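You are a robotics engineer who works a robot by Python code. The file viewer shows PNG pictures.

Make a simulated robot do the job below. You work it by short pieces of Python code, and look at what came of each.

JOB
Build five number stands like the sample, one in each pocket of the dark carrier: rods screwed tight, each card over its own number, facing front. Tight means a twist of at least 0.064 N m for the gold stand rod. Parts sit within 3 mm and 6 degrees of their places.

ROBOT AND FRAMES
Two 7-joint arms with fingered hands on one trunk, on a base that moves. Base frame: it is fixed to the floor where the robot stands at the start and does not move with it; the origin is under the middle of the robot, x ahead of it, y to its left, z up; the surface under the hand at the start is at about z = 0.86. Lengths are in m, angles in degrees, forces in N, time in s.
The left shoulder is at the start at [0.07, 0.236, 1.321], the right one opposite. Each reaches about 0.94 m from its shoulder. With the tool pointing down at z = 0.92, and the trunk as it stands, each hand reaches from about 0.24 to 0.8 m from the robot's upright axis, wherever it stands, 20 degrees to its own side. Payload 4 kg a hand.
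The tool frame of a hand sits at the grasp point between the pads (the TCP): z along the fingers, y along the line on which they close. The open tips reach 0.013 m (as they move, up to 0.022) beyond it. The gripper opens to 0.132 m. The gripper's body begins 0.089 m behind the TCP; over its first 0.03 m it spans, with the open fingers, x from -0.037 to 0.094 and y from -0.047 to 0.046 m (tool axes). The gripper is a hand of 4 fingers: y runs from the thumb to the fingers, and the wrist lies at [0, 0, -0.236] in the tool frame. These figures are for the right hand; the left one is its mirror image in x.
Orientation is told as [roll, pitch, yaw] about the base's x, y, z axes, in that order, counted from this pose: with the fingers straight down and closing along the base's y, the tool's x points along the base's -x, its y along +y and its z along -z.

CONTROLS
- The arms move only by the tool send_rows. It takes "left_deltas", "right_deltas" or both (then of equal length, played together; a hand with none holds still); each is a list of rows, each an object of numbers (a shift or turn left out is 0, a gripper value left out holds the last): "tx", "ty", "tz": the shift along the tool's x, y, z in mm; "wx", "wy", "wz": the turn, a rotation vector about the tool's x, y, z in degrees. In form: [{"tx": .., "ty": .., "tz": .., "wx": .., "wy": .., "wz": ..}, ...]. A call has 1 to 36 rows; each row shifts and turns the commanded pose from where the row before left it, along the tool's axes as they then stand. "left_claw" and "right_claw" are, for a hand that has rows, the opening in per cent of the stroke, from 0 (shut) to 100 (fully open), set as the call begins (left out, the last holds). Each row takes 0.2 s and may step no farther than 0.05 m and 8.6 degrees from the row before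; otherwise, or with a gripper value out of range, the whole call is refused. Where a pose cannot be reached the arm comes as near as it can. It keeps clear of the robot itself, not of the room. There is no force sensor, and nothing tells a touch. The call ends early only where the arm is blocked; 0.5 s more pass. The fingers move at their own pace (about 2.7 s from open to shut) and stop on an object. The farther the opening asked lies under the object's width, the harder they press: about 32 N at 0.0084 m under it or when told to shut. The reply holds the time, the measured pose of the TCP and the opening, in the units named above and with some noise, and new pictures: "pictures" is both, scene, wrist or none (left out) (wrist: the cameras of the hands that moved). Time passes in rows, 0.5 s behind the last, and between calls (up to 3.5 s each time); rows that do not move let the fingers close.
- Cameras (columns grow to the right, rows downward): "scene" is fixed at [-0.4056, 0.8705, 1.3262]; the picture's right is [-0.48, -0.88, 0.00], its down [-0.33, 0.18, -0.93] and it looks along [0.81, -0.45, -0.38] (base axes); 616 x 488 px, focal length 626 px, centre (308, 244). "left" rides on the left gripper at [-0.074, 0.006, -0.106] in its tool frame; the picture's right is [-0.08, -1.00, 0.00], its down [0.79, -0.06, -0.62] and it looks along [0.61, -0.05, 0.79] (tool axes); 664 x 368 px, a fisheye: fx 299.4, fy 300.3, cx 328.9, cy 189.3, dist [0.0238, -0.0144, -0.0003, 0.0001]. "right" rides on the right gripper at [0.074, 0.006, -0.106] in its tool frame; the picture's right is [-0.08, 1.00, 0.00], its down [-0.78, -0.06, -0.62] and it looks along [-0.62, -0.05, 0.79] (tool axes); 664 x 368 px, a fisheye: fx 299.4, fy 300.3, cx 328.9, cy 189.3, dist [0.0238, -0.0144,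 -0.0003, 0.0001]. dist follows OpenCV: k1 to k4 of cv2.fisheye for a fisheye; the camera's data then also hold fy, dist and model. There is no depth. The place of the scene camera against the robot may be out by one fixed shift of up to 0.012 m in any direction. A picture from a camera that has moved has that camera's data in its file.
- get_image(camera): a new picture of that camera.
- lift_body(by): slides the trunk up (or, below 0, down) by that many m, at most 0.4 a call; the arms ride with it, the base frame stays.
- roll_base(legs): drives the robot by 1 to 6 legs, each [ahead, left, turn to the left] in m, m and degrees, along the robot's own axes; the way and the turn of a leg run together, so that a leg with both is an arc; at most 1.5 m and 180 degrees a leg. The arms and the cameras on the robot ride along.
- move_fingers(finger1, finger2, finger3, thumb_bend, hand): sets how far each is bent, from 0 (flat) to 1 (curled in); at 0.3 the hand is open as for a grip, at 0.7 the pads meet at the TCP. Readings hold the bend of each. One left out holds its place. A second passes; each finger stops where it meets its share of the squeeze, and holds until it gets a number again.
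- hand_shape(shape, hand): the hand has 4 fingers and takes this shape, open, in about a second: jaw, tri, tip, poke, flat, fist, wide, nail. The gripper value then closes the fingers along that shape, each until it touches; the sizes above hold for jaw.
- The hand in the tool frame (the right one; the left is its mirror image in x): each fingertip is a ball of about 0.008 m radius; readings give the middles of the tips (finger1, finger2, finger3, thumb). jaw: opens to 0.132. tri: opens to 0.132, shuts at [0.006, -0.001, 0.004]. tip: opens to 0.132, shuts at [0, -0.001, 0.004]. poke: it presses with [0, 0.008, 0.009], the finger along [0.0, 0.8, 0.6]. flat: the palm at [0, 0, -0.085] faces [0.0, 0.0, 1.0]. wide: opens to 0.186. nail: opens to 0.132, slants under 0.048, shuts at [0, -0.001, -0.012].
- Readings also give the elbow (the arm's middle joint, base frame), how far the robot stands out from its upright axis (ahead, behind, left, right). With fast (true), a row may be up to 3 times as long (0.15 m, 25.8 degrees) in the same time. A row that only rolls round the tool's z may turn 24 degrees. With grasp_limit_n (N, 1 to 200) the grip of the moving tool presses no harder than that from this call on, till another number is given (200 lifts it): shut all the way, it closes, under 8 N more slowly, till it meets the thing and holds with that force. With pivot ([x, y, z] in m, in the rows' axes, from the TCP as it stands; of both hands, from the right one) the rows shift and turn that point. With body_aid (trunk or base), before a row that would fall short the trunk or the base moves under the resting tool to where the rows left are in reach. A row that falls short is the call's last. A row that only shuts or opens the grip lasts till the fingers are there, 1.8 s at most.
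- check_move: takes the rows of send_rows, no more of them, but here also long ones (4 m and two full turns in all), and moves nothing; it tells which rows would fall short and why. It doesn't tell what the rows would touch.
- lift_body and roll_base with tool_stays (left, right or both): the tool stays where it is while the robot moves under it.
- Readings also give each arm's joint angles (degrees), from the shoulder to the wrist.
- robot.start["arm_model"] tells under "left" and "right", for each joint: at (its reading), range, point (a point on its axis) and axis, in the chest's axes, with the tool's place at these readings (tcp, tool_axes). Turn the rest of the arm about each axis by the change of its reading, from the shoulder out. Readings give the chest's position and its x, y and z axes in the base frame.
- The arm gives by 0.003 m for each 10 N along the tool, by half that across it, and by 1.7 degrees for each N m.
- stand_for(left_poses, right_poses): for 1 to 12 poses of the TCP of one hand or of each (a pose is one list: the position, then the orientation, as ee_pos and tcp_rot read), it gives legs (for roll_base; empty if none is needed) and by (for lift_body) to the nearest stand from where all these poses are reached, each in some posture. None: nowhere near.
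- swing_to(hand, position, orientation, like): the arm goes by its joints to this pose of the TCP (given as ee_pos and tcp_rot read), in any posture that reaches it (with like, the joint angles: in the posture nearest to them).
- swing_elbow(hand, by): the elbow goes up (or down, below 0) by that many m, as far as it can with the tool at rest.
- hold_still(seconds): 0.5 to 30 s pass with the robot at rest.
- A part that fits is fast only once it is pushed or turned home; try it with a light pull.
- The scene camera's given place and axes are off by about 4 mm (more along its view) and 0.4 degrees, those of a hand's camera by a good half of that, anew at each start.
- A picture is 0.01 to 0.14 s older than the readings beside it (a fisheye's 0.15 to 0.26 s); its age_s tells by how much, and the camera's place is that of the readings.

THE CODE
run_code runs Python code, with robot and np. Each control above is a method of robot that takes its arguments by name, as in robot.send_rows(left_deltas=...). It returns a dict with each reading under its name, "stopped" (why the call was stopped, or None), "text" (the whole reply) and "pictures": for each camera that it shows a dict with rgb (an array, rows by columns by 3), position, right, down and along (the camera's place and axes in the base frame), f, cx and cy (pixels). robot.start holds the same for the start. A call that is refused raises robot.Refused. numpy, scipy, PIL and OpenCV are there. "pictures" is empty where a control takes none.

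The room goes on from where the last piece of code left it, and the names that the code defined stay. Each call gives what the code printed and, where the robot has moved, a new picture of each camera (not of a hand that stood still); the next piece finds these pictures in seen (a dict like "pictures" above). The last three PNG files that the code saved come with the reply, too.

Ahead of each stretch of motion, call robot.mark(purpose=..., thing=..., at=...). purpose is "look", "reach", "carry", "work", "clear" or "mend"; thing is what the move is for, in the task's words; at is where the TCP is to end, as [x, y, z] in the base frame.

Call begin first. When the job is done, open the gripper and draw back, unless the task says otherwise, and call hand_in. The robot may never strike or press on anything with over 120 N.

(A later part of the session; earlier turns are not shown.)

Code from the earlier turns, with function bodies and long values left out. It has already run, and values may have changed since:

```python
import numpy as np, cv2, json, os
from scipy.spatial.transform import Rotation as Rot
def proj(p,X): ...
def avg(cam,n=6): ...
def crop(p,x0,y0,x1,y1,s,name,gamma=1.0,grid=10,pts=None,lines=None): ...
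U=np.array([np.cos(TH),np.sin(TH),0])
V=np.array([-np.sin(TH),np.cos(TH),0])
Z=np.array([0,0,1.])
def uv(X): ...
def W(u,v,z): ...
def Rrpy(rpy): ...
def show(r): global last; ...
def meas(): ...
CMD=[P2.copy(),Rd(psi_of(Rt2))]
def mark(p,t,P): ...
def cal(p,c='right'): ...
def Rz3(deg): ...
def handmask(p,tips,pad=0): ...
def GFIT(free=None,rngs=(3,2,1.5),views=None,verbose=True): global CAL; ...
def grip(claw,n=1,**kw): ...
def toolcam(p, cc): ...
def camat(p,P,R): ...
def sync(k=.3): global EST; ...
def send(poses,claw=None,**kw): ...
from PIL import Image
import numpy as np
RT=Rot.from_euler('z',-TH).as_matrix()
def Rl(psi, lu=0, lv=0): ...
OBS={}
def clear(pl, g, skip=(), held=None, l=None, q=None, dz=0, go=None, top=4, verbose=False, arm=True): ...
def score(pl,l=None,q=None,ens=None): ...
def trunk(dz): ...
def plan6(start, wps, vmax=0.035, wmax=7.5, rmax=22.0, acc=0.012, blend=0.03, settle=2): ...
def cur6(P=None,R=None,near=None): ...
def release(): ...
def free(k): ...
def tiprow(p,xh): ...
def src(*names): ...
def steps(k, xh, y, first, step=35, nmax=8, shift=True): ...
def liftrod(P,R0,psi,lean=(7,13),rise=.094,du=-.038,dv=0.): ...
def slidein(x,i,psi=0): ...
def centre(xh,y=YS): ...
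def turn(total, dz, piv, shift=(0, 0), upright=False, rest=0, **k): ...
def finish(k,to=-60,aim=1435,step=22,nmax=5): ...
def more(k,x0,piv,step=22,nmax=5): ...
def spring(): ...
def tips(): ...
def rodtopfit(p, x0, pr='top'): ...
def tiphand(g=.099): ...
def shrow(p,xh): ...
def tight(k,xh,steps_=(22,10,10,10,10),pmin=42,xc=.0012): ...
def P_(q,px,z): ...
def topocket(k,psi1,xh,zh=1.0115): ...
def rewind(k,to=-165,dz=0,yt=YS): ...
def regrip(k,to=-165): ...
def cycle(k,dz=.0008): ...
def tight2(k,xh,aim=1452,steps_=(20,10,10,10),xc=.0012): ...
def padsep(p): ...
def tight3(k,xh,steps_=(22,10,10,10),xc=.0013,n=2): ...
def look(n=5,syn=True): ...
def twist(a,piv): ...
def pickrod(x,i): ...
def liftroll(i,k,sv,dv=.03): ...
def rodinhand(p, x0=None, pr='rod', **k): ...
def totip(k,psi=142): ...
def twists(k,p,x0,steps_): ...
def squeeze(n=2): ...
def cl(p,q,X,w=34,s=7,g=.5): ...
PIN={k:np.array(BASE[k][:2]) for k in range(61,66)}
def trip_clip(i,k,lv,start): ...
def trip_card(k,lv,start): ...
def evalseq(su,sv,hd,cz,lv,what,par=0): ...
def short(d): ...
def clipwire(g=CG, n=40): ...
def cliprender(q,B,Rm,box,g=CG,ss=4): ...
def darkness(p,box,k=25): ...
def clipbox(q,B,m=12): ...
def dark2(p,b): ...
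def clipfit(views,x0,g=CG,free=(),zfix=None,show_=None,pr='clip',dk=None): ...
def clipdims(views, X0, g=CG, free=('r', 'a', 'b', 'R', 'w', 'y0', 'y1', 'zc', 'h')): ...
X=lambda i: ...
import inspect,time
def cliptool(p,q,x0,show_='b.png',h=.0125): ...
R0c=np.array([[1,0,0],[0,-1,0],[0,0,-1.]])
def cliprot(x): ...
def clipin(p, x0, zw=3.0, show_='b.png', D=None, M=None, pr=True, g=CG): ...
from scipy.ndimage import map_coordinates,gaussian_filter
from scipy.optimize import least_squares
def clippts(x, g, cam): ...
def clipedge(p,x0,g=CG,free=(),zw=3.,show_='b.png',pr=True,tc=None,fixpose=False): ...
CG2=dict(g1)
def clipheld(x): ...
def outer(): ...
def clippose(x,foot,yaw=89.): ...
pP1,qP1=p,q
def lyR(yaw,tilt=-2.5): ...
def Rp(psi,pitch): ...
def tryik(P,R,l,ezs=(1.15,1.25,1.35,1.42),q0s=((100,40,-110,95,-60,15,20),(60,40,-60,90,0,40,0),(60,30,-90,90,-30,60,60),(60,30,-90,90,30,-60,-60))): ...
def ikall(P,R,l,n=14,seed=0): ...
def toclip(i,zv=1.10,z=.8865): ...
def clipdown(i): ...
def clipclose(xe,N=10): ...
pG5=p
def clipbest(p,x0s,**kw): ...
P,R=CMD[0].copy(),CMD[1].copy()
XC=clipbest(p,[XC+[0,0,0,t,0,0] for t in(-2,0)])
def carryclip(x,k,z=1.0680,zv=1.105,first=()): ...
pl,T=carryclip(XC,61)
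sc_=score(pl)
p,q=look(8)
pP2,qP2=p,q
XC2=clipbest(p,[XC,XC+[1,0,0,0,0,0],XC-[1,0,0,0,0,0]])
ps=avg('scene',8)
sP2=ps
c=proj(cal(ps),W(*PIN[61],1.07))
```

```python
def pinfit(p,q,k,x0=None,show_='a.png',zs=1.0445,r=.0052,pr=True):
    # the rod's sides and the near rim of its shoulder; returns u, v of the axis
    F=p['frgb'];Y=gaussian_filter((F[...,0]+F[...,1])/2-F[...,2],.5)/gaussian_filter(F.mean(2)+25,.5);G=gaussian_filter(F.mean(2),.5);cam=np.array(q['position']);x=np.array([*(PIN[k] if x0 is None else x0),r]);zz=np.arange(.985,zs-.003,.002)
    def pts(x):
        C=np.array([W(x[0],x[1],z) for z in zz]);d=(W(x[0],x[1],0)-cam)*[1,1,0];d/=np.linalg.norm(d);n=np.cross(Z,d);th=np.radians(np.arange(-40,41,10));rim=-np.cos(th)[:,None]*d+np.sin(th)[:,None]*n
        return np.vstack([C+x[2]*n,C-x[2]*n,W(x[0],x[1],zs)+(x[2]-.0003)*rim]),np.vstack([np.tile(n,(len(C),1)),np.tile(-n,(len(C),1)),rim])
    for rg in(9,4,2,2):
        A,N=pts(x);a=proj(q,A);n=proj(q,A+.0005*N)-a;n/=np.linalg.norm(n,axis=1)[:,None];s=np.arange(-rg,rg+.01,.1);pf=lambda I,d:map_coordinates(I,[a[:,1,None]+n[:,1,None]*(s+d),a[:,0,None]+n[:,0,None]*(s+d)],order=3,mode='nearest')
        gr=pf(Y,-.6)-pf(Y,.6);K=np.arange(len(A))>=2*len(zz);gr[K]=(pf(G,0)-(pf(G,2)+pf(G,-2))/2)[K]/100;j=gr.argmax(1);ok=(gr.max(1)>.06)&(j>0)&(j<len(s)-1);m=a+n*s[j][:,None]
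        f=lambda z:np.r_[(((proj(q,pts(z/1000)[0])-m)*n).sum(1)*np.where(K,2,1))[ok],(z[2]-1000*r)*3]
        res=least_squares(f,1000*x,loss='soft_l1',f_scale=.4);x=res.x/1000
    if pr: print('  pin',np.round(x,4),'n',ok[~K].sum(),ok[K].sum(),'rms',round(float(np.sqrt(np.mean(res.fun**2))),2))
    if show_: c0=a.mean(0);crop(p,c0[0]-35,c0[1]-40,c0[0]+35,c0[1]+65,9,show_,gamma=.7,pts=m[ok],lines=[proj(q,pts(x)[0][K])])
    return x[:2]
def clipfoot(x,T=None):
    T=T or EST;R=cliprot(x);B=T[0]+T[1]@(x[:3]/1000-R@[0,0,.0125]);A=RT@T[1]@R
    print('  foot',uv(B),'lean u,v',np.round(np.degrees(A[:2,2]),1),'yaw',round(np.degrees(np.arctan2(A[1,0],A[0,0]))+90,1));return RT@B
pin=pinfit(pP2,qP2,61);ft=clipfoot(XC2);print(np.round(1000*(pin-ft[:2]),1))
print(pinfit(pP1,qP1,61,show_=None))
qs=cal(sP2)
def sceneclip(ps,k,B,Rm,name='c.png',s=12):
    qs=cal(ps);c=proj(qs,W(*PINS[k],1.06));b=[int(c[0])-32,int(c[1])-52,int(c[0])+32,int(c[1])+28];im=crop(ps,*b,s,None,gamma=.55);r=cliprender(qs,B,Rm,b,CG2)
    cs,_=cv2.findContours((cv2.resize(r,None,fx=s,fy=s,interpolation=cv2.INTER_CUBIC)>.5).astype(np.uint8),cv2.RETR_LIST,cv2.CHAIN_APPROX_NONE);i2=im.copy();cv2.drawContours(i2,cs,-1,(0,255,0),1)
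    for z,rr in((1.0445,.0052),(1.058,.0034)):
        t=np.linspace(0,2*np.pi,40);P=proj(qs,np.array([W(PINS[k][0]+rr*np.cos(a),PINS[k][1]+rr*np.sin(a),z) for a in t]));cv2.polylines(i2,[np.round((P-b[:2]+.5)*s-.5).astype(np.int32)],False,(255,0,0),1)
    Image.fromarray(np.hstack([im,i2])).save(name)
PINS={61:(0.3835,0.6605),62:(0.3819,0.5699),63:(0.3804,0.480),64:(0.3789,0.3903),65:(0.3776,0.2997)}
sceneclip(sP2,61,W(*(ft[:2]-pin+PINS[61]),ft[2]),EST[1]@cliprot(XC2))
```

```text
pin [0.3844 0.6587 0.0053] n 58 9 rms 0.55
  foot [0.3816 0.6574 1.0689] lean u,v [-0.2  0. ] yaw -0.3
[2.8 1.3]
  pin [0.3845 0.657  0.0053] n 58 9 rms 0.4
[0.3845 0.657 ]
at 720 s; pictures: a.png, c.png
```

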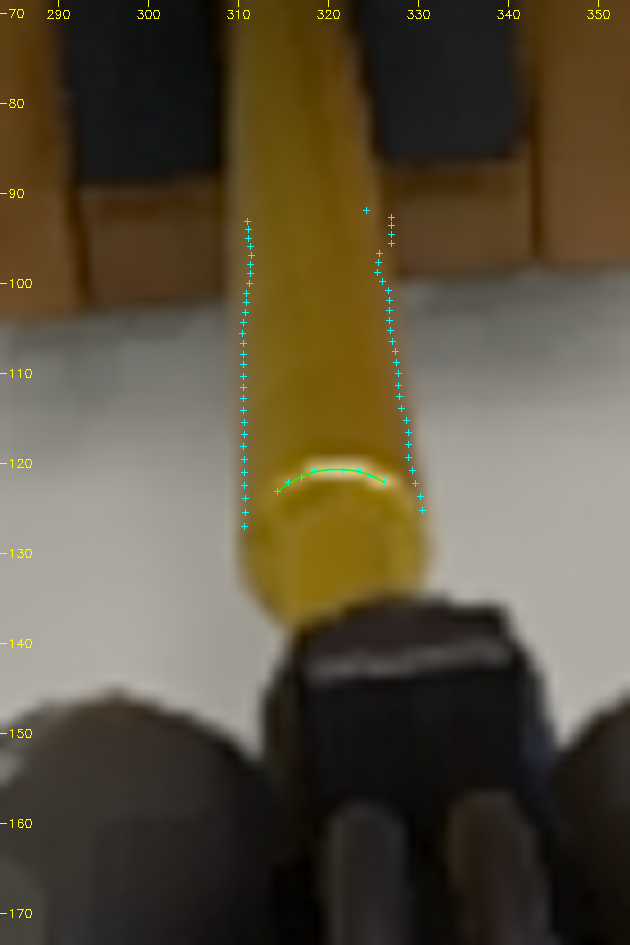

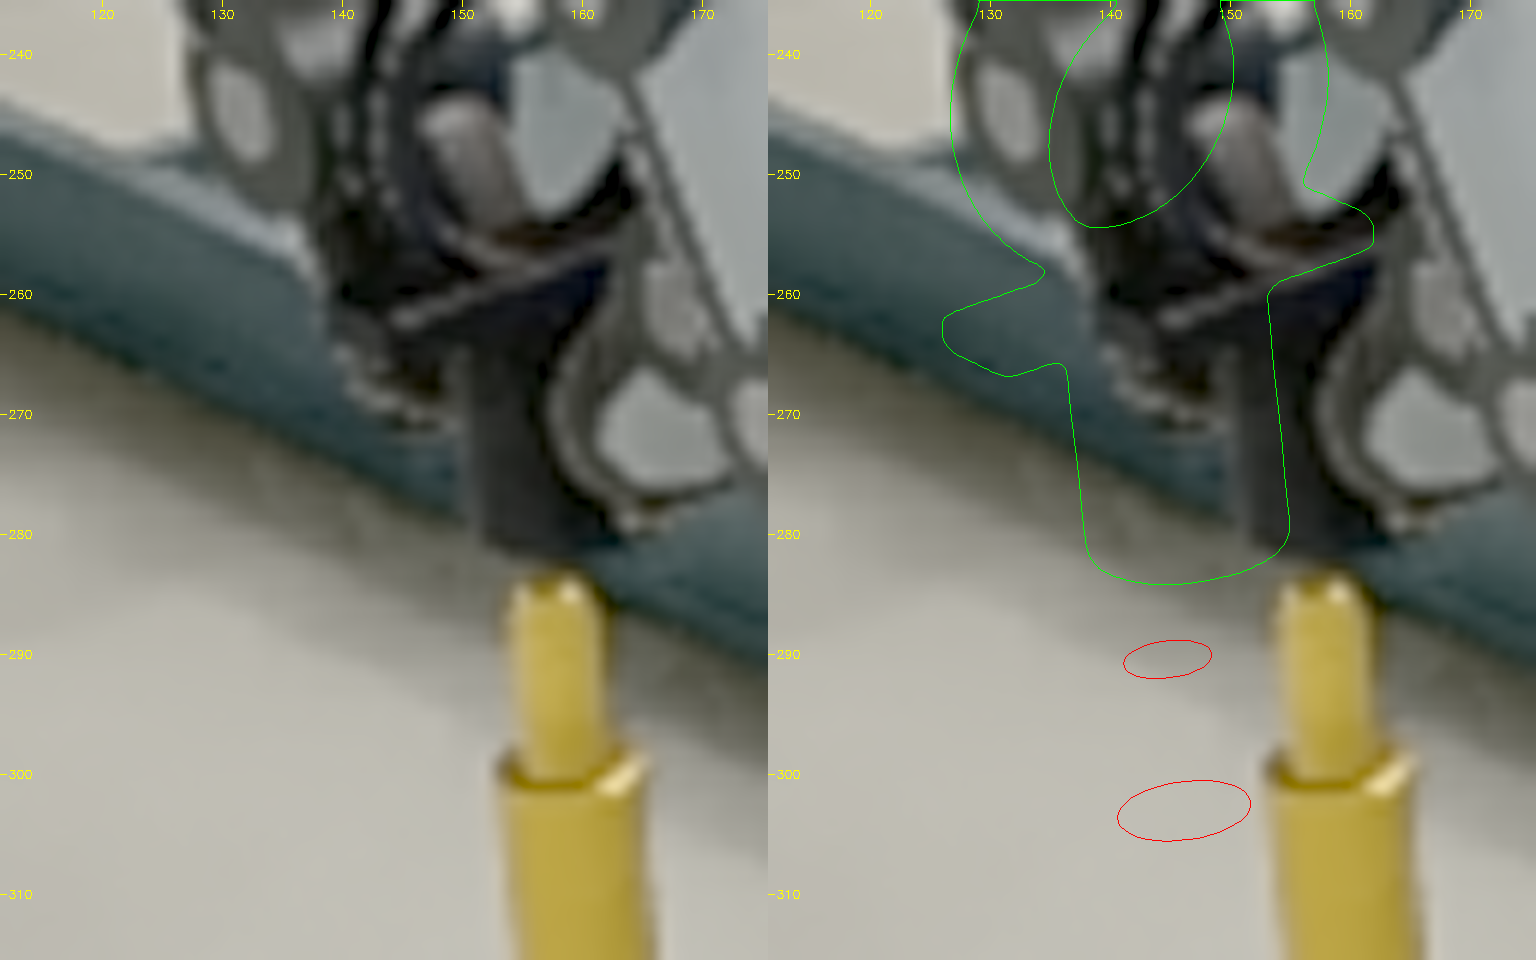

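```python
exec(inspect.getsource(sceneclip).replace("qs=cal(ps)","qs=cal(ps,'scene')"))
sceneclip(sP2,61,W(*(ft[:2]-pin+PINS[61]),ft[2]),EST[1]@cliprot(XC2))
```

```text
at 720 s; pictures: c.png
```

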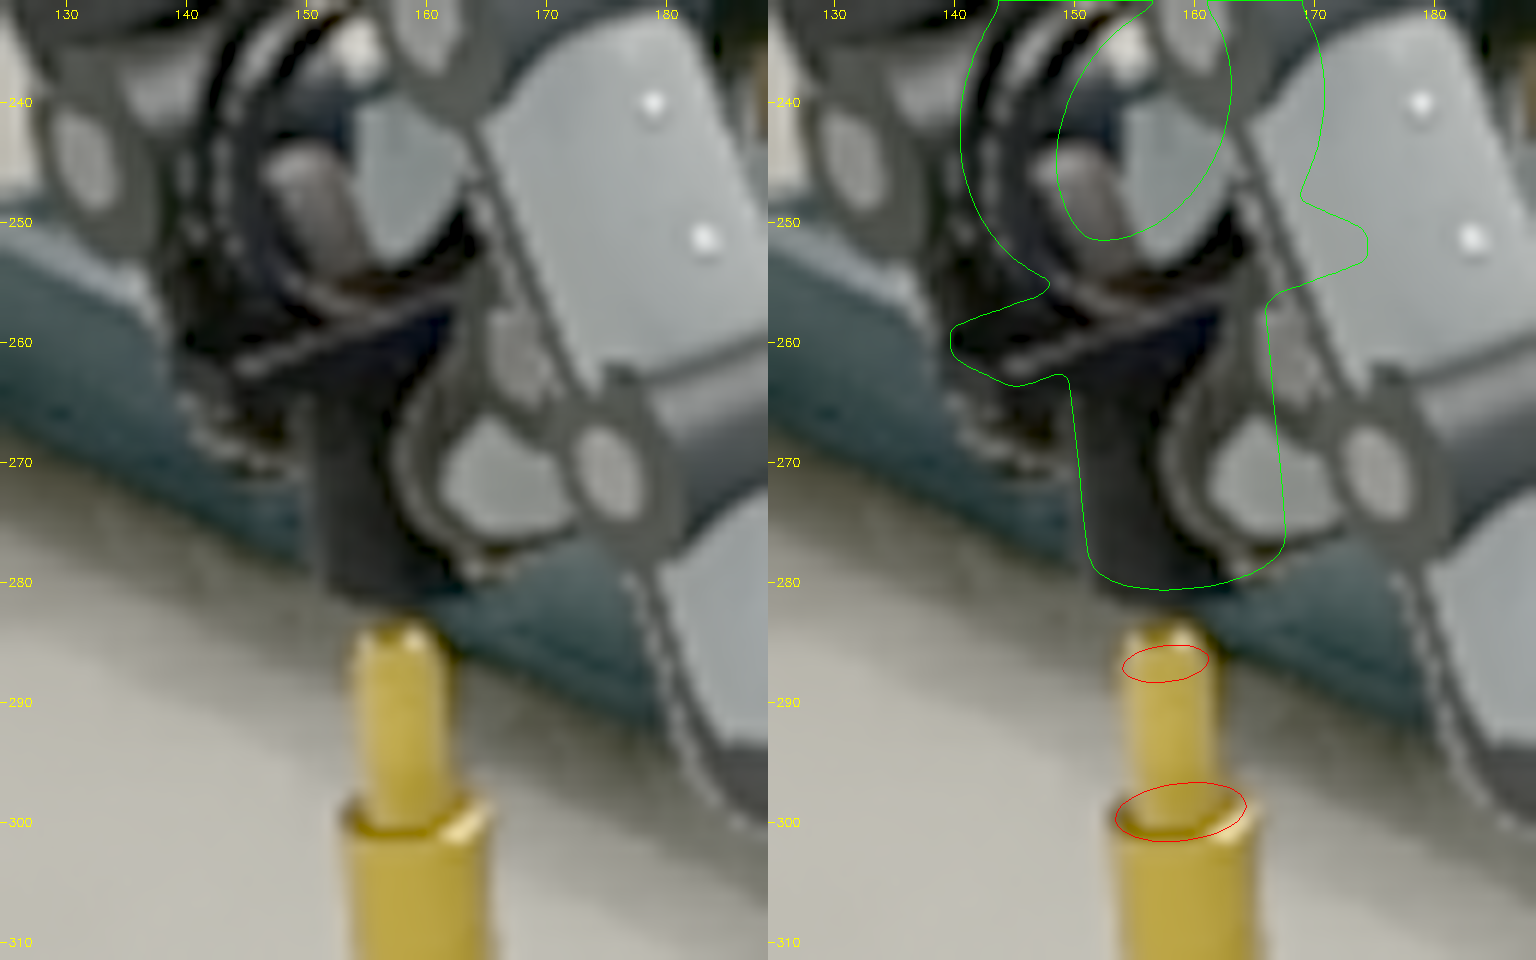

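```python
def nudge(du,dv,dz,dpsi=0,fs=(.5,.85,1,1),claw=None,**kw):
    P,R=CMD[0].copy(),CMD[1].copy();d=W(du,dv,dz)
    return send([(P+f*d,Rz3(f*dpsi)@R) for f in fs],claw,**kw)
def clipcheck(k,x,scene=True,syn=False):
    p=avg('right',8);handmask(p,last['right_fingertips'])
    global EST
    if syn: sync()
    else:
        Pm,Rm_=meas();EST=((Pm+np.array(last['right_ee_pos']))/2,Rot.from_matrix([Rm_,Rrpy(last['right_tcp_rot'])]).mean().as_matrix())
    q=camat(p,*EST);x=clipbest(p,[x,x+[.8,0,0,0,0,0],x-[.8,0,0,0,0,0]]);ft=clipfoot(x)
    try: pin=pinfit(p,q,k);print('  pin - foot mm',np.round(1000*(pin-ft[:2]),1))
    except Exception as e: pin=ft[:2];print('no pin',e)
    if scene: S=avg('scene',8);sceneclip(S,k,W(*(ft[:2]-pin+PINS[k]),ft[2]),EST[1]@cliprot(x));globals()['Slast']=S
    globals()['plast']=p;print('  cmd',np.round(cur6(),4),'est',np.round(cur6(*EST),4));return x,ft,pin
nudge(.0028,.0010,-.0040,-.5,fs=(.55,.9,1))
XC2,ft,pin=clipcheck(61,XC2)
```

```text
t 720.8 stop None uvz [0.3852 0.6587 1.0811] rpy [ 3.6 -0.1 88.8] gap 0.0119 q [105.0, 24.0, -116.1, 91.7, -68.0, 16.2, 25.6] chest 1.4088
  meas [0.3865 0.6601 1.0804] psi 88.8 meas-cmd mm [-0.5 -0.2 -0.4] deg(tool) [ 0.04  0.01 -0.37]
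  rows 3 dt 1.1
  in hand [ 0.8 -0.2  3.9  3.8  0.2 -0.4] foot [ 0.9 -1.  16.4] n [12 43 42  2  5  2] rms 0.42 {}
  foot [0.3858 0.6585 1.0643] lean u,v [-0.2  0.1] yaw -0.7
  pin [0.3848 0.6588 0.0052] n 58 9 rms 0.45
  pin - foot mm [-1.   0.3]
  cmd [ 0.387   0.6604  1.0808 88.429  -3.6071  0.1884] est [ 0.3859  0.6594  1.0807 88.8019 -3.5802  0.1765]
at 721 s; pictures: scene, right, b.png, a.png, c.png
```

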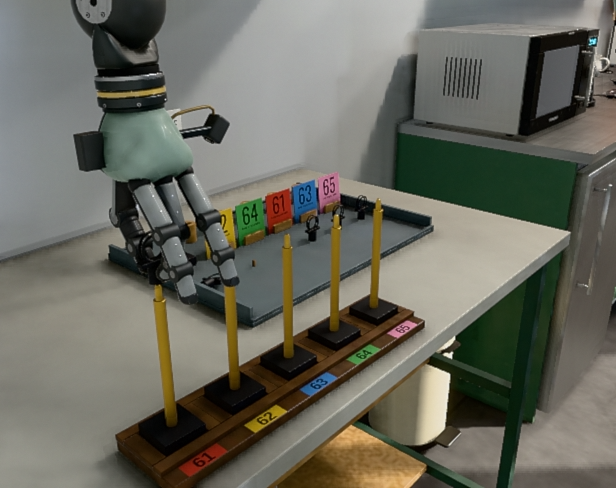

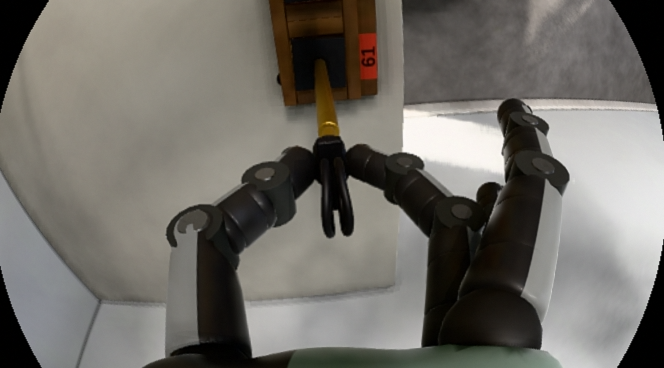

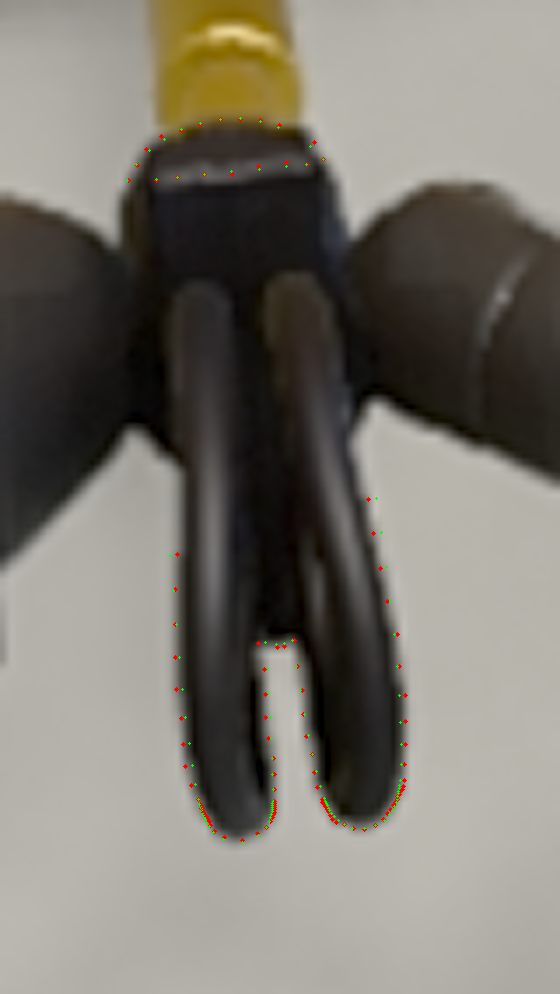

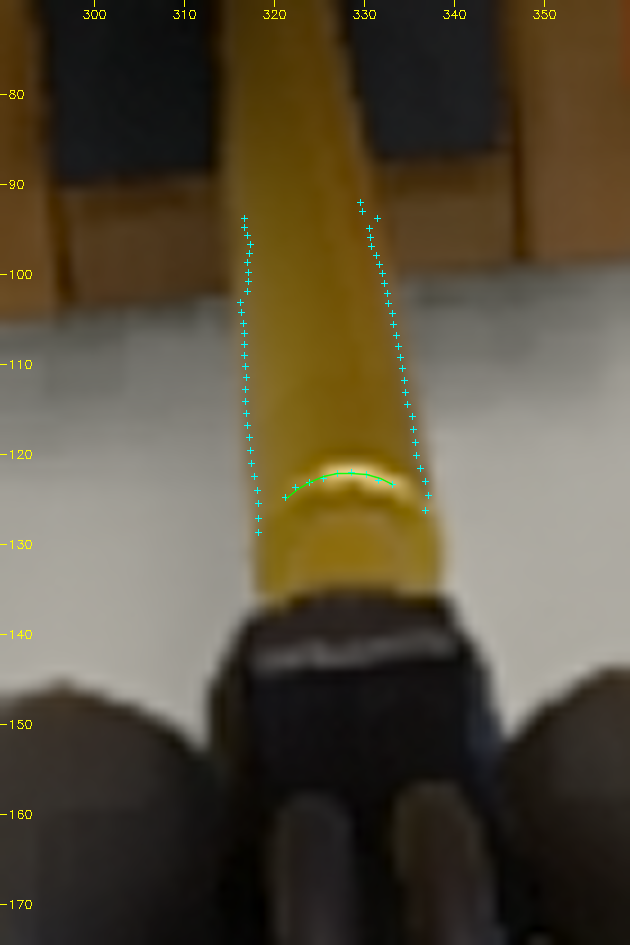

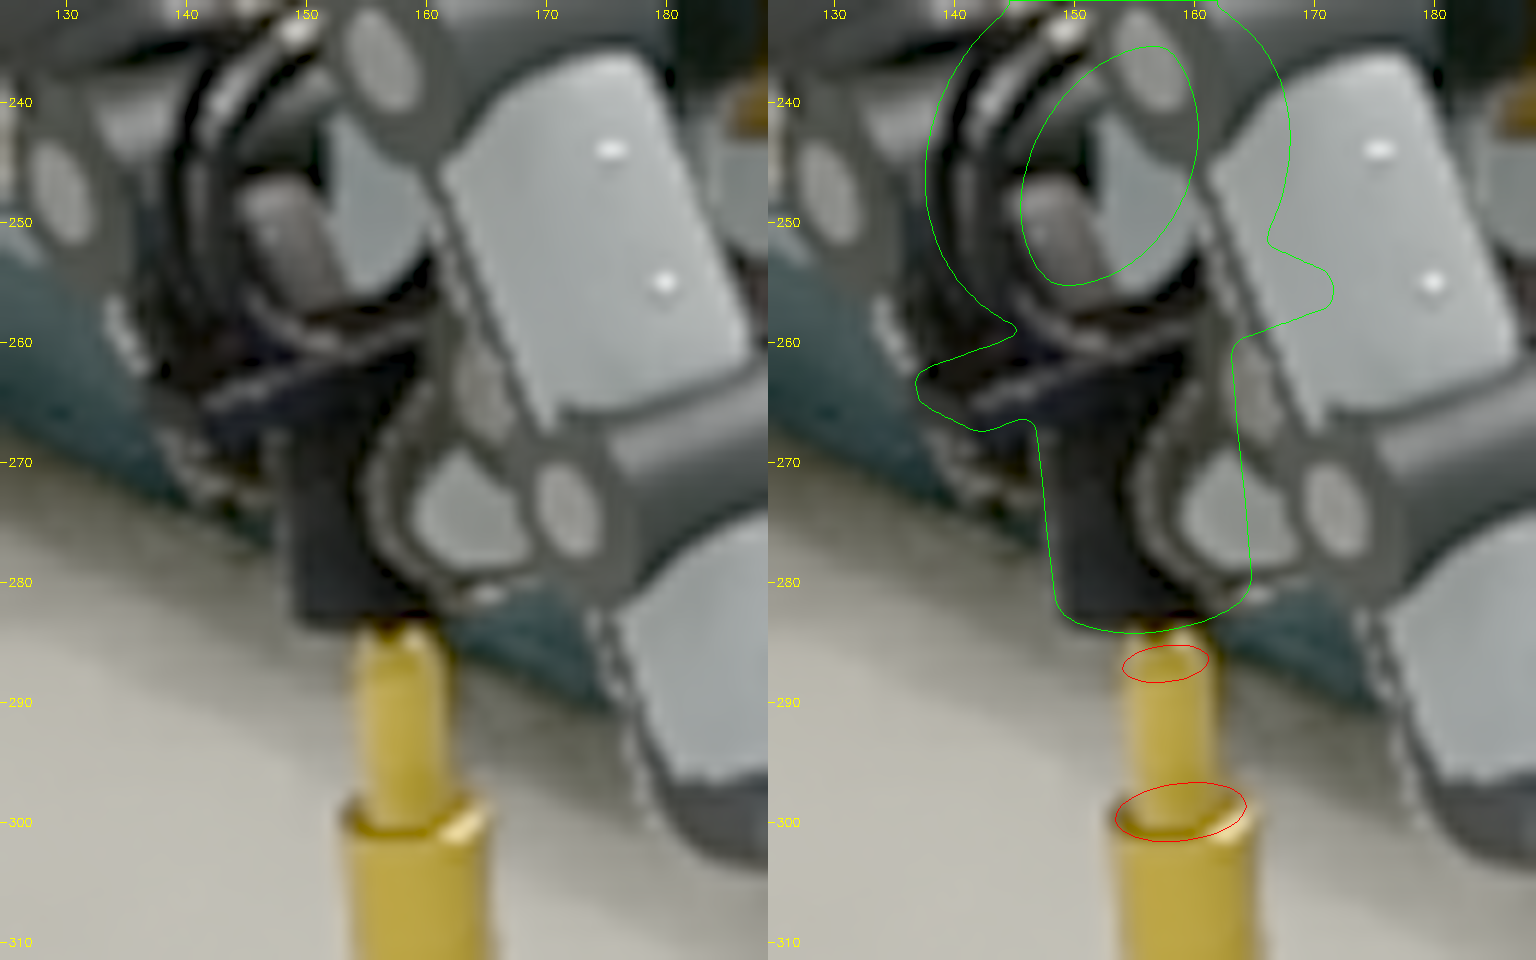

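```python
def insert(du,dv,dzs,claw=None,**kw):
    P,R=CMD[0].copy(),CMD[1].copy()
    return send([(P+W(du,dv,-z),R) for z in dzs],claw,**kw)
insert(-.0008,.0001,[.001,.003,.006,.009,.012,.015,.018,.020]);tips()
XC3,ft,pin=clipcheck(61,XC2)
```

```text
t 722.8 stop None uvz [0.3848 0.6594 1.0617] rpy [ 3.6 -0.1 88.8] gap 0.012 q [103.0, 23.4, -116.5, 90.8, -66.8, 14.7, 25.5] chest 1.4089
  meas [0.3857 0.6602 1.062 ] psi 88.65 meas-cmd mm [-0.6 -0.3  1.3] deg(tool) [ 0.05 -0.05 -0.21]
  rows 8 dt 2.0
  tips [[23.3, 81.9, 1.7], [-0.6, 12.8, 3.8], [-23.2, 81.6, 1.6], [-0.5, -15.5, 4.4]] [0.23, 0.67, 0.22, 0.67] tip 0.012
  in hand [ 0.7 -0.4  3.9  2.8  0.1  6.3] foot [ 0.7 -1.  16.4] n [11 22 37  0  4  0] rms 0.47 {}
  foot [0.3852 0.6591 1.0454] lean u,v [0.8 0.1] yaw -7.6
  pin [0.3854 0.6609 0.0055] n 48 9 rms 0.82
  pin - foot mm [0.2 1.8]
  cmd [ 0.3862  0.6605  1.0608 88.429  -3.6071  0.1884] est [ 0.3852  0.6598  1.0619 88.7222 -3.5785  0.2055]
at 723 s; pictures: scene, right, b.png, a.png, c.png
```

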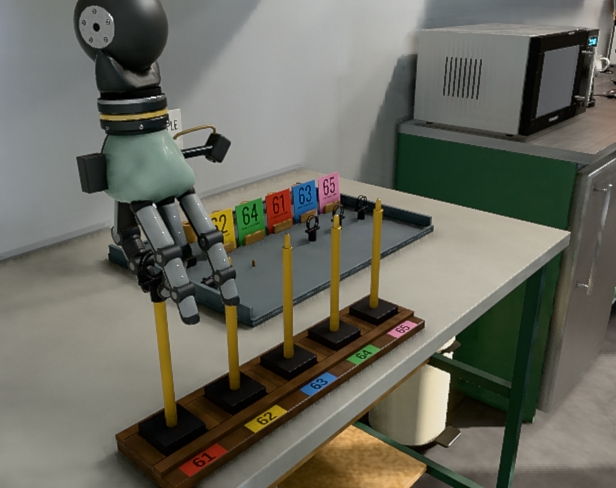

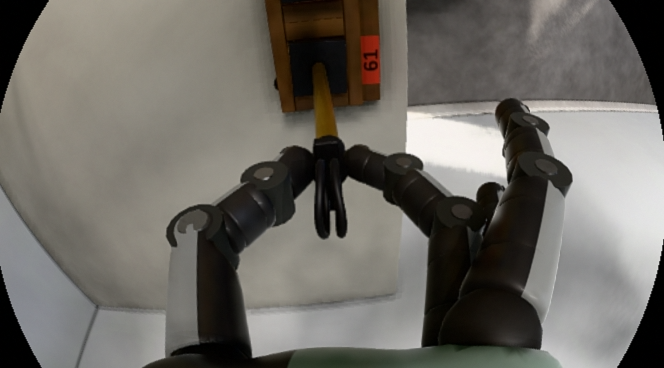

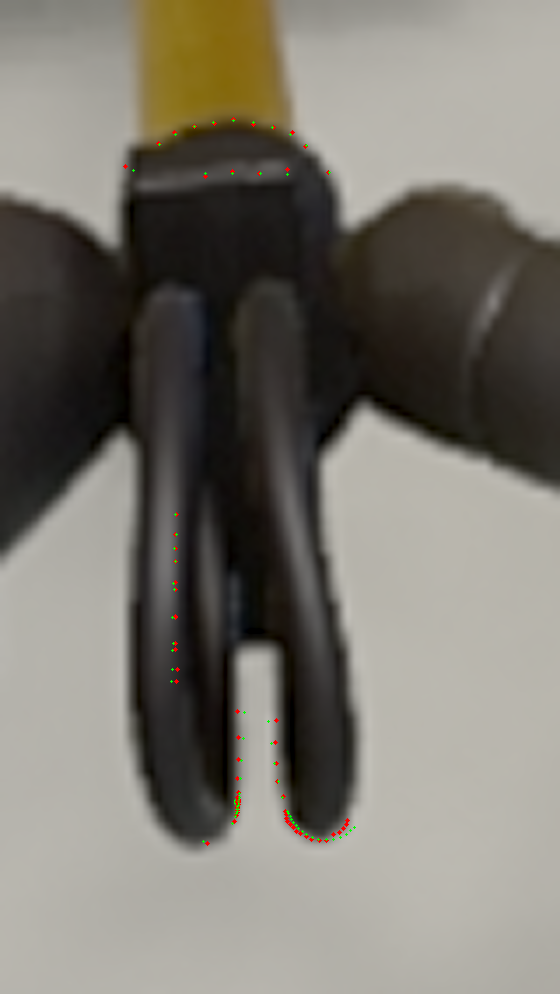

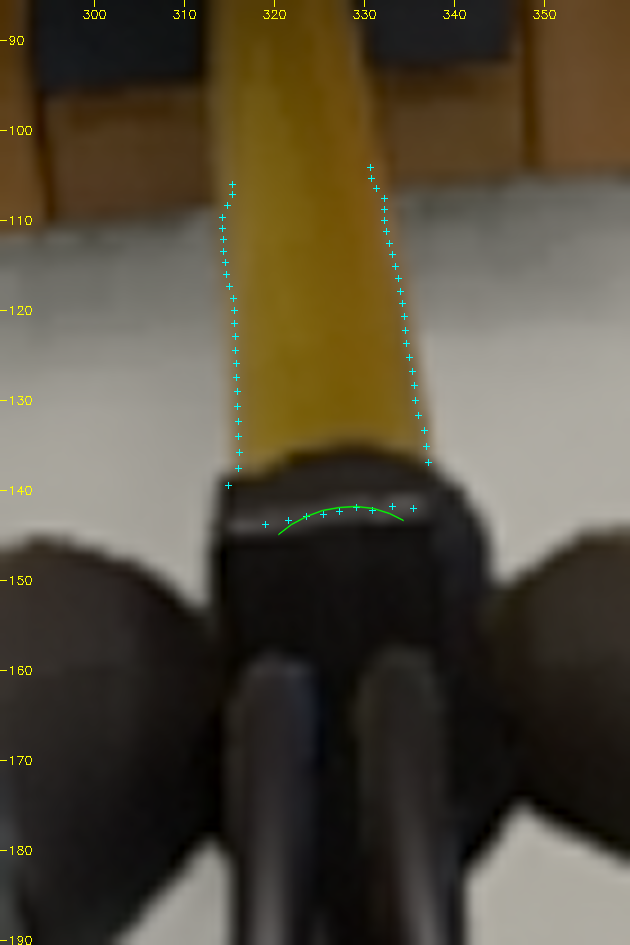

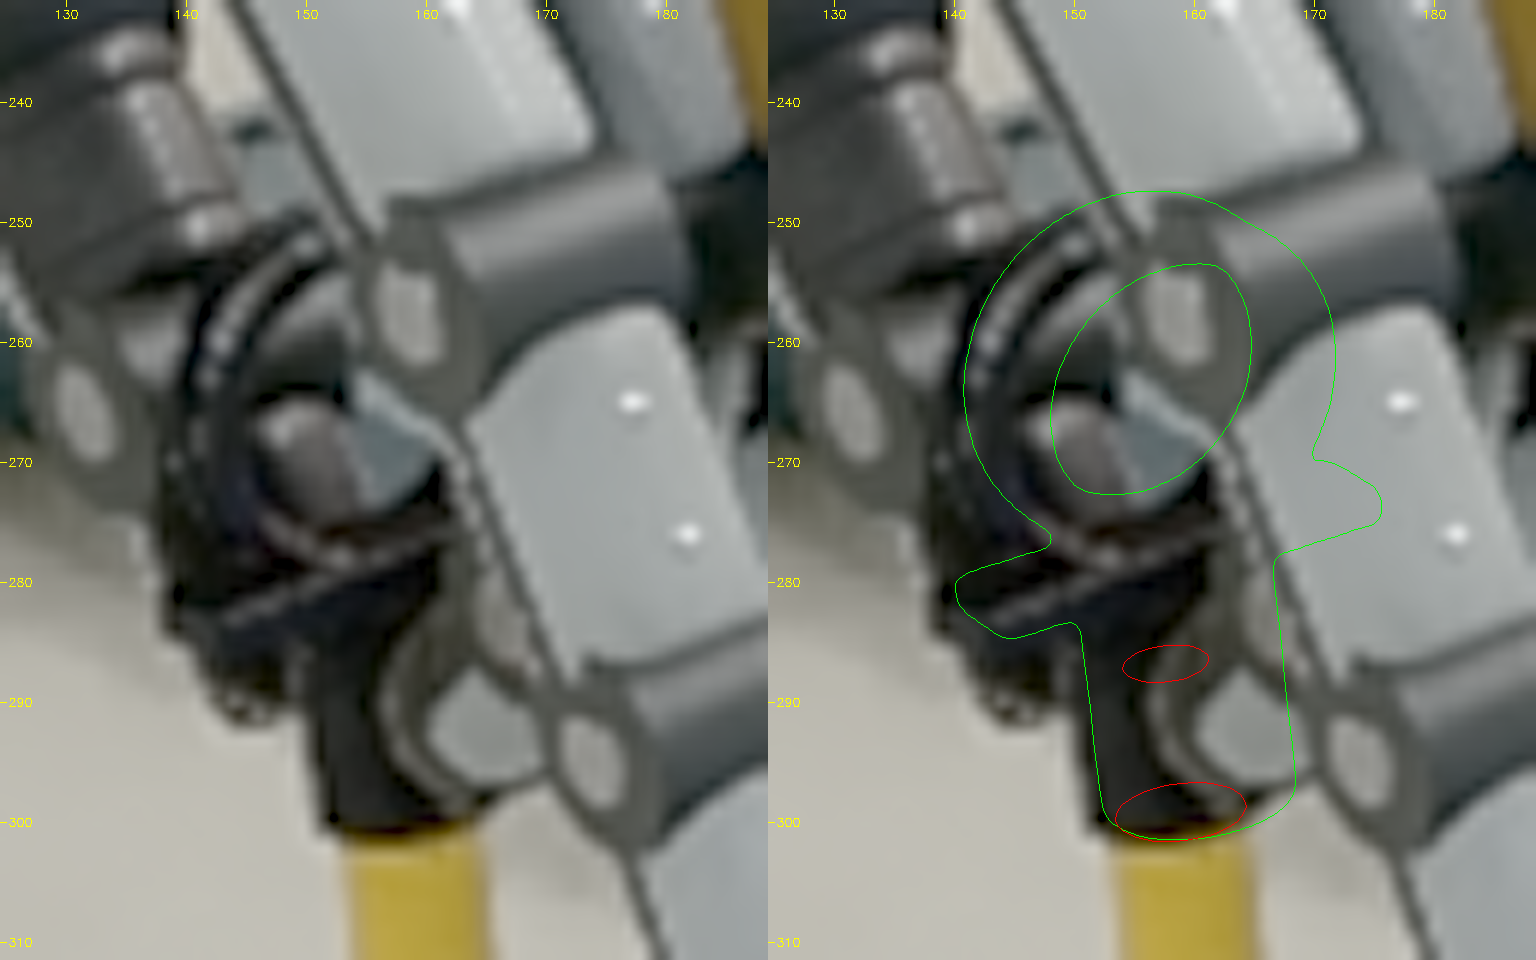

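```python
XC3=clipbest(plast,[[.7,y,3.9,t,0,0] for y in(-1,0) for t in(-1,.5,2)]);ft=clipfoot(XC3)
sceneclip(Slast,61,W(*PINS[61],1.0445),Rl(89)@R0c)
```

```text
in hand [ 0.7 -0.7  3.8  0.9  0.5 -0.6] foot [ 0.8 -0.9 16.3] n [11 70 42  2  5  2] rms 0.48 {}
  foot [0.3851 0.659  1.0455] lean u,v [2.7 0.3] yaw -0.6
at 723 s; pictures: b.png, c.png
```

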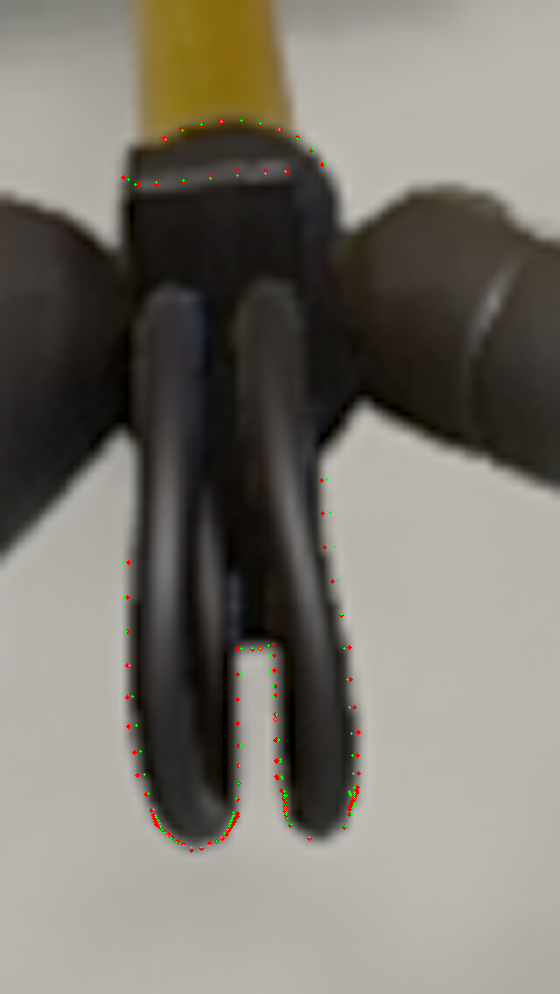

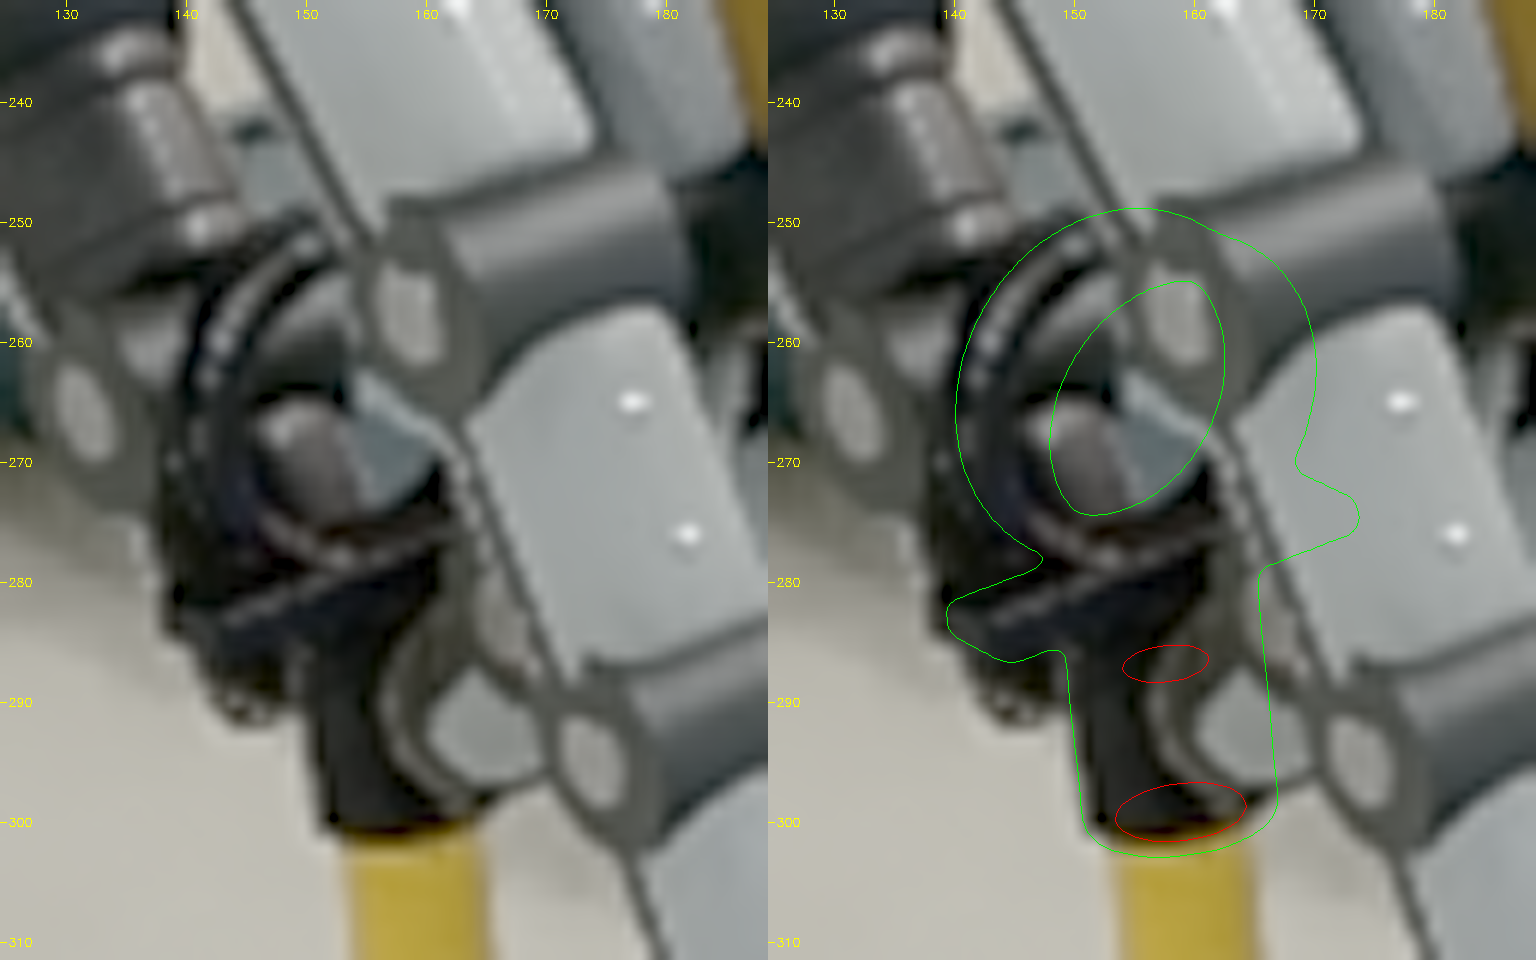

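```python
mark('work','clip',CMD[0]-[0,0,.004])
def pivotrows(piv,lu,lv,dzs,fs=None,du=0,dv=0):
    # lean the fingers by lu, lv more (deg) about the point piv (tool frame) while sinking by dzs
    P,R=CMD[0].copy(),CMD[1].copy();C=P+R@piv;out=[];fs=fs or [1]*len(dzs)
    for z,f in zip(dzs,fs):
        R2=Rot.from_rotvec(np.radians(f*(-lu*V+lv*U))).as_matrix()@R;out.append((C-R2@piv+W(f*du,f*dv,-z),R2))
    return out
send(pivotrows(np.array([0,0,.010]),1.5,0,[.0,.001,.0025,.004,.005,.005],[.5,1,1,1,1,1]),0,grasp_limit_n=18);tips()
def seatlook(k,x):
    global EST,plast,Slast
    p=avg('right',8);handmask(p,last['right_fingertips']);Pm,Rm_=meas();EST=((Pm+np.array(last['right_ee_pos']))/2,Rot.from_matrix([Rm_,Rrpy(last['right_tcp_rot'])]).mean().as_matrix())
    x=clipbest(p,[np.r_[x[0],y,x[2],t,0,0] for y in(-1,0) for t in(-1,1,3)]);ft=clipfoot(x);plast=p;Slast=avg('scene',10);sceneclip(Slast,k,W(*PINS[k],1.0445),Rl(89)@R0c)
    print('  cmd',np.round(cur6(),4),'est',np.round(cur6(*EST),4));return x
XC4=seatlook(61,XC3)
```

```text
t 724.3 stop None uvz [0.3846 0.6594 1.0599] rpy [ 2.3 -0.1 88.4] gap 0.0123 q [102.7, 22.8, -117.3, 91.1, -66.2, 13.2, 26.6] chest 1.4146
  meas [0.3857 0.6598 1.0608] psi 88.35 meas-cmd mm [-0.3 -0.6  5.1] deg(tool) [-0.13 -0.09  0.08]
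  rows 6 dt 1.5
  tips [[22.7, 77.8, 3.0], [-0.6, 12.8, 3.8], [-22.9, 78.5, 4.0], [0.3, -13.1, 2.9]] [0.27, 0.68, 0.26, 0.67] tip 0.0123
  in hand [ 0.4 -0.1  2.9  2.4  1.  -0.2] foot [ 0.6 -0.6 15.4] n [13 43 44  1  5  2] rms 0.56 {}
  foot [0.3851 0.6591 1.045 ] lean u,v [-0.1  0.8] yaw -1.4
  cmd [ 0.386   0.6605  1.0558 88.4315 -2.1071  0.1883] est [ 0.3851  0.6596  1.0604 88.3761 -2.2659  0.224 ]
at 724 s; pictures: scene, b.png, c.png
```

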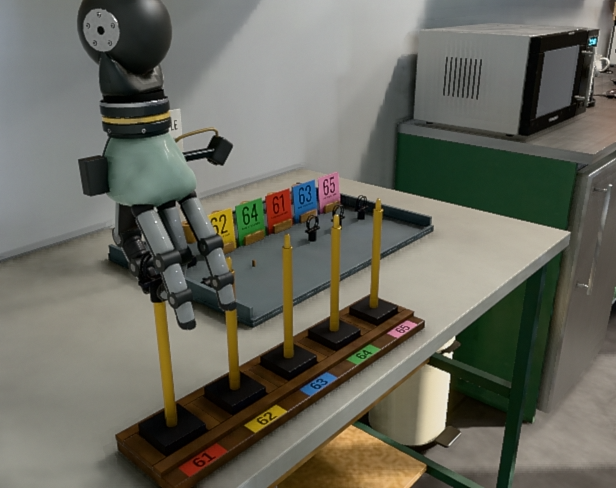

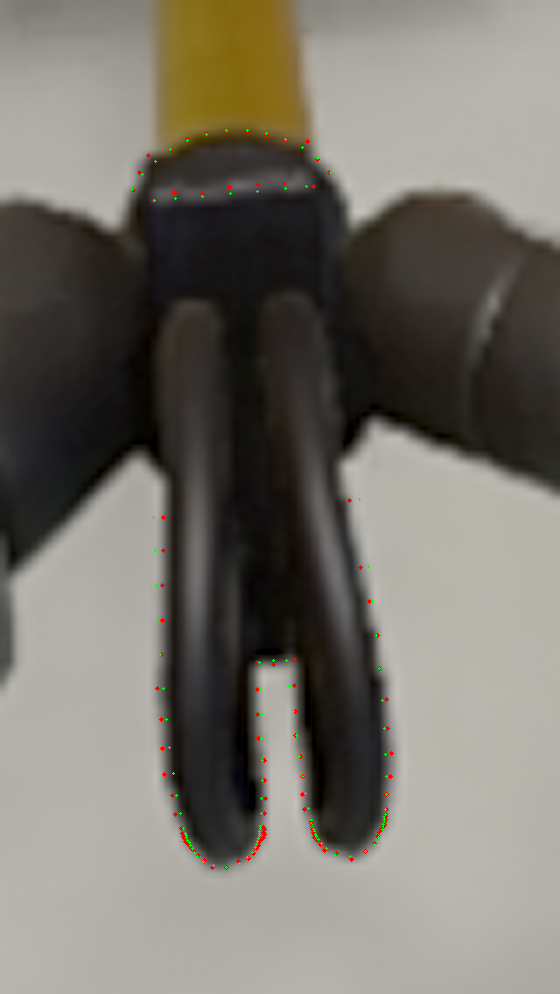

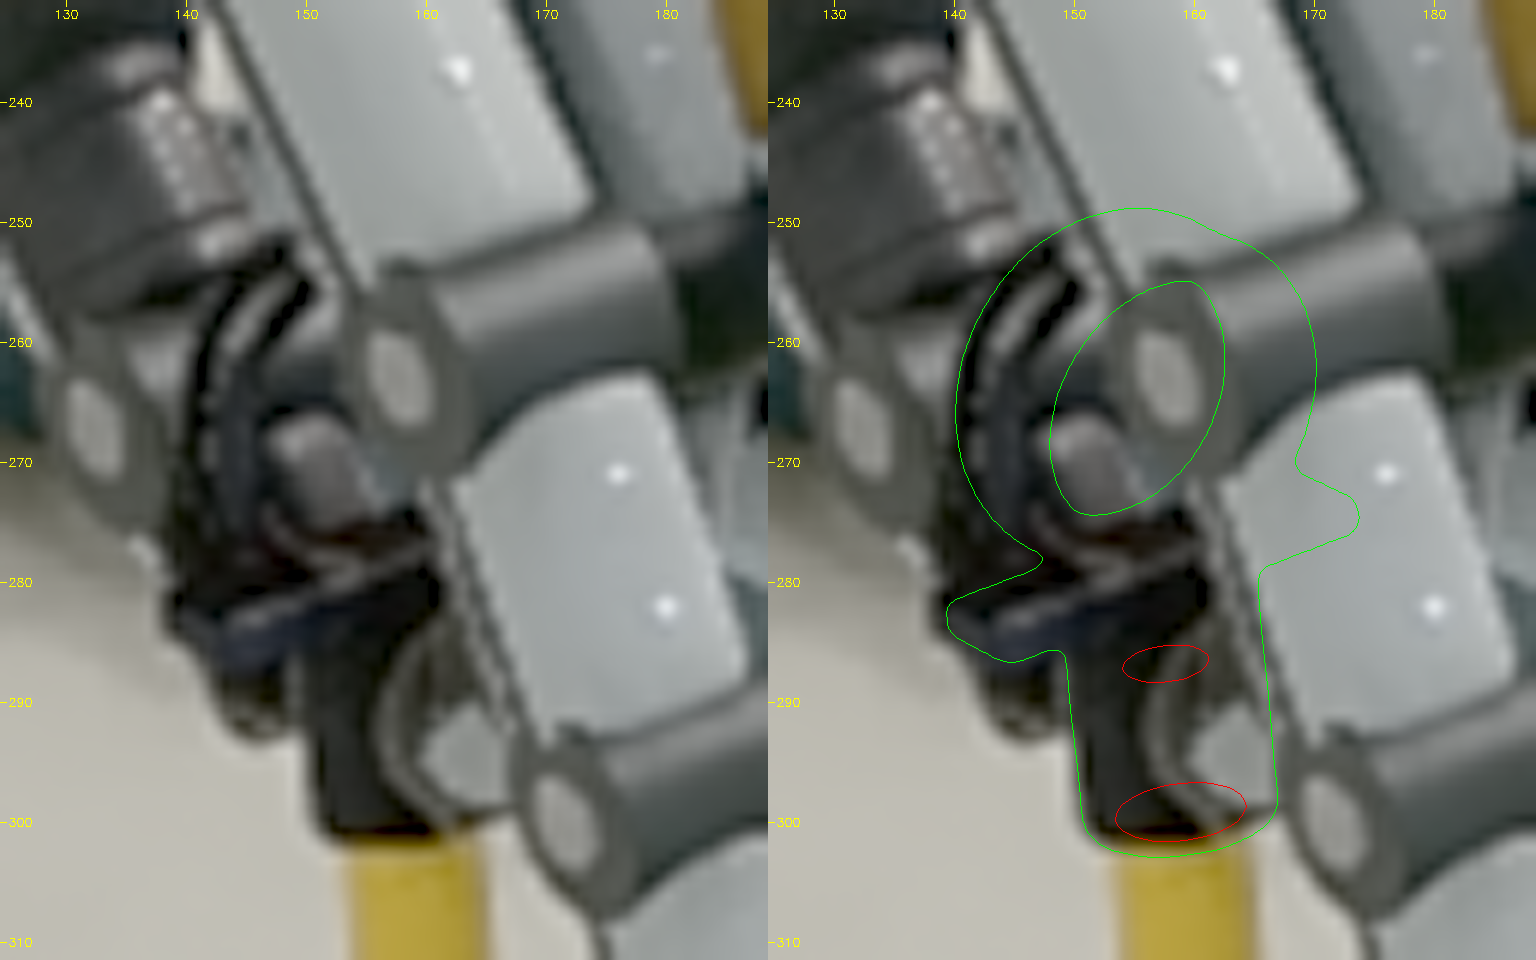

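```python
Spress=Slast
def shiftof(S0,S1,X,w=14,h=10):
    c=proj(cal(S0,'scene'),X);x0,y0=int(c[0]-w),int(c[1]-h);a=[S['frgb'][y0:y0+2*h,x0:x0+2*w].mean(2).astype(np.float32) for S in(S0,S1)]
    M=np.eye(2,3,dtype=np.float32)
    try: cc,M=cv2.findTransformECC(a[0],a[1],M,cv2.MOTION_TRANSLATION,(3,100,1e-5),None,1);return np.round(M[:,2],2),round(cc,3)
    except Exception as e: return None
insert(0,0,[-.002,-.0045,-.0065,-.0078,-.008],claw=0,grasp_limit_n=8);tips()
XC5=seatlook(61,XC4)
print('base',shiftof(Spress,Slast,W(*PINS[61],.897),14,10),'clip',shiftof(Spress,Slast,W(*PINS[61],1.0445),7,6))
c=proj(cal(Slast,'scene'),W(*PINS[61],.89));Image.fromarray(np.hstack([crop(S,c[0]-45,c[1]-35,c[0]+45,c[1]+35,8,None,gamma=.5) for S in(Spress,Slast)])).save('a.png')
```

```text
t 725.7 stop None uvz [0.385  0.6595 1.0639] rpy [ 2.3  0.  88.4] gap 0.0117 q [103.1, 22.9, -117.0, 91.4, -66.6, 13.5, 26.8] chest 1.4144
  meas [0.3836 0.6599 1.0635] psi 88.34 meas-cmd mm [-2.3 -0.5 -0.3] deg(tool) [-0.08  0.15  0.1 ]
  rows 5 dt 1.4
  tips [[22.7, 77.8, 3.0], [0.0, 13.3, 4.8], [-22.9, 78.5, 4.0], [0.3, -13.1, 2.9]] [0.27, 0.67, 0.26, 0.67] tip 0.0117
  in hand [ 1.  -0.2  2.9  4.3  0.6  0.1] foot [ 1.1 -1.1 15.4] n [12 41 55  2  5  2] rms 0.4 {}
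  foot [0.3848 0.6586 1.0483] lean u,v [-2.   0.7] yaw -1.7
  cmd [ 0.386   0.6605  1.0638 88.4315 -2.1071  0.1883] est [ 0.3843  0.6597  1.0637 88.369  -2.2466  0.0501]
base (array([ 0.01, -0.03], dtype=float32), 0.998) clip (array([ 0.21, -1.74], dtype=float32), 0.962)
at 726 s; pictures: scene, right, b.png, c.png, a.png
```

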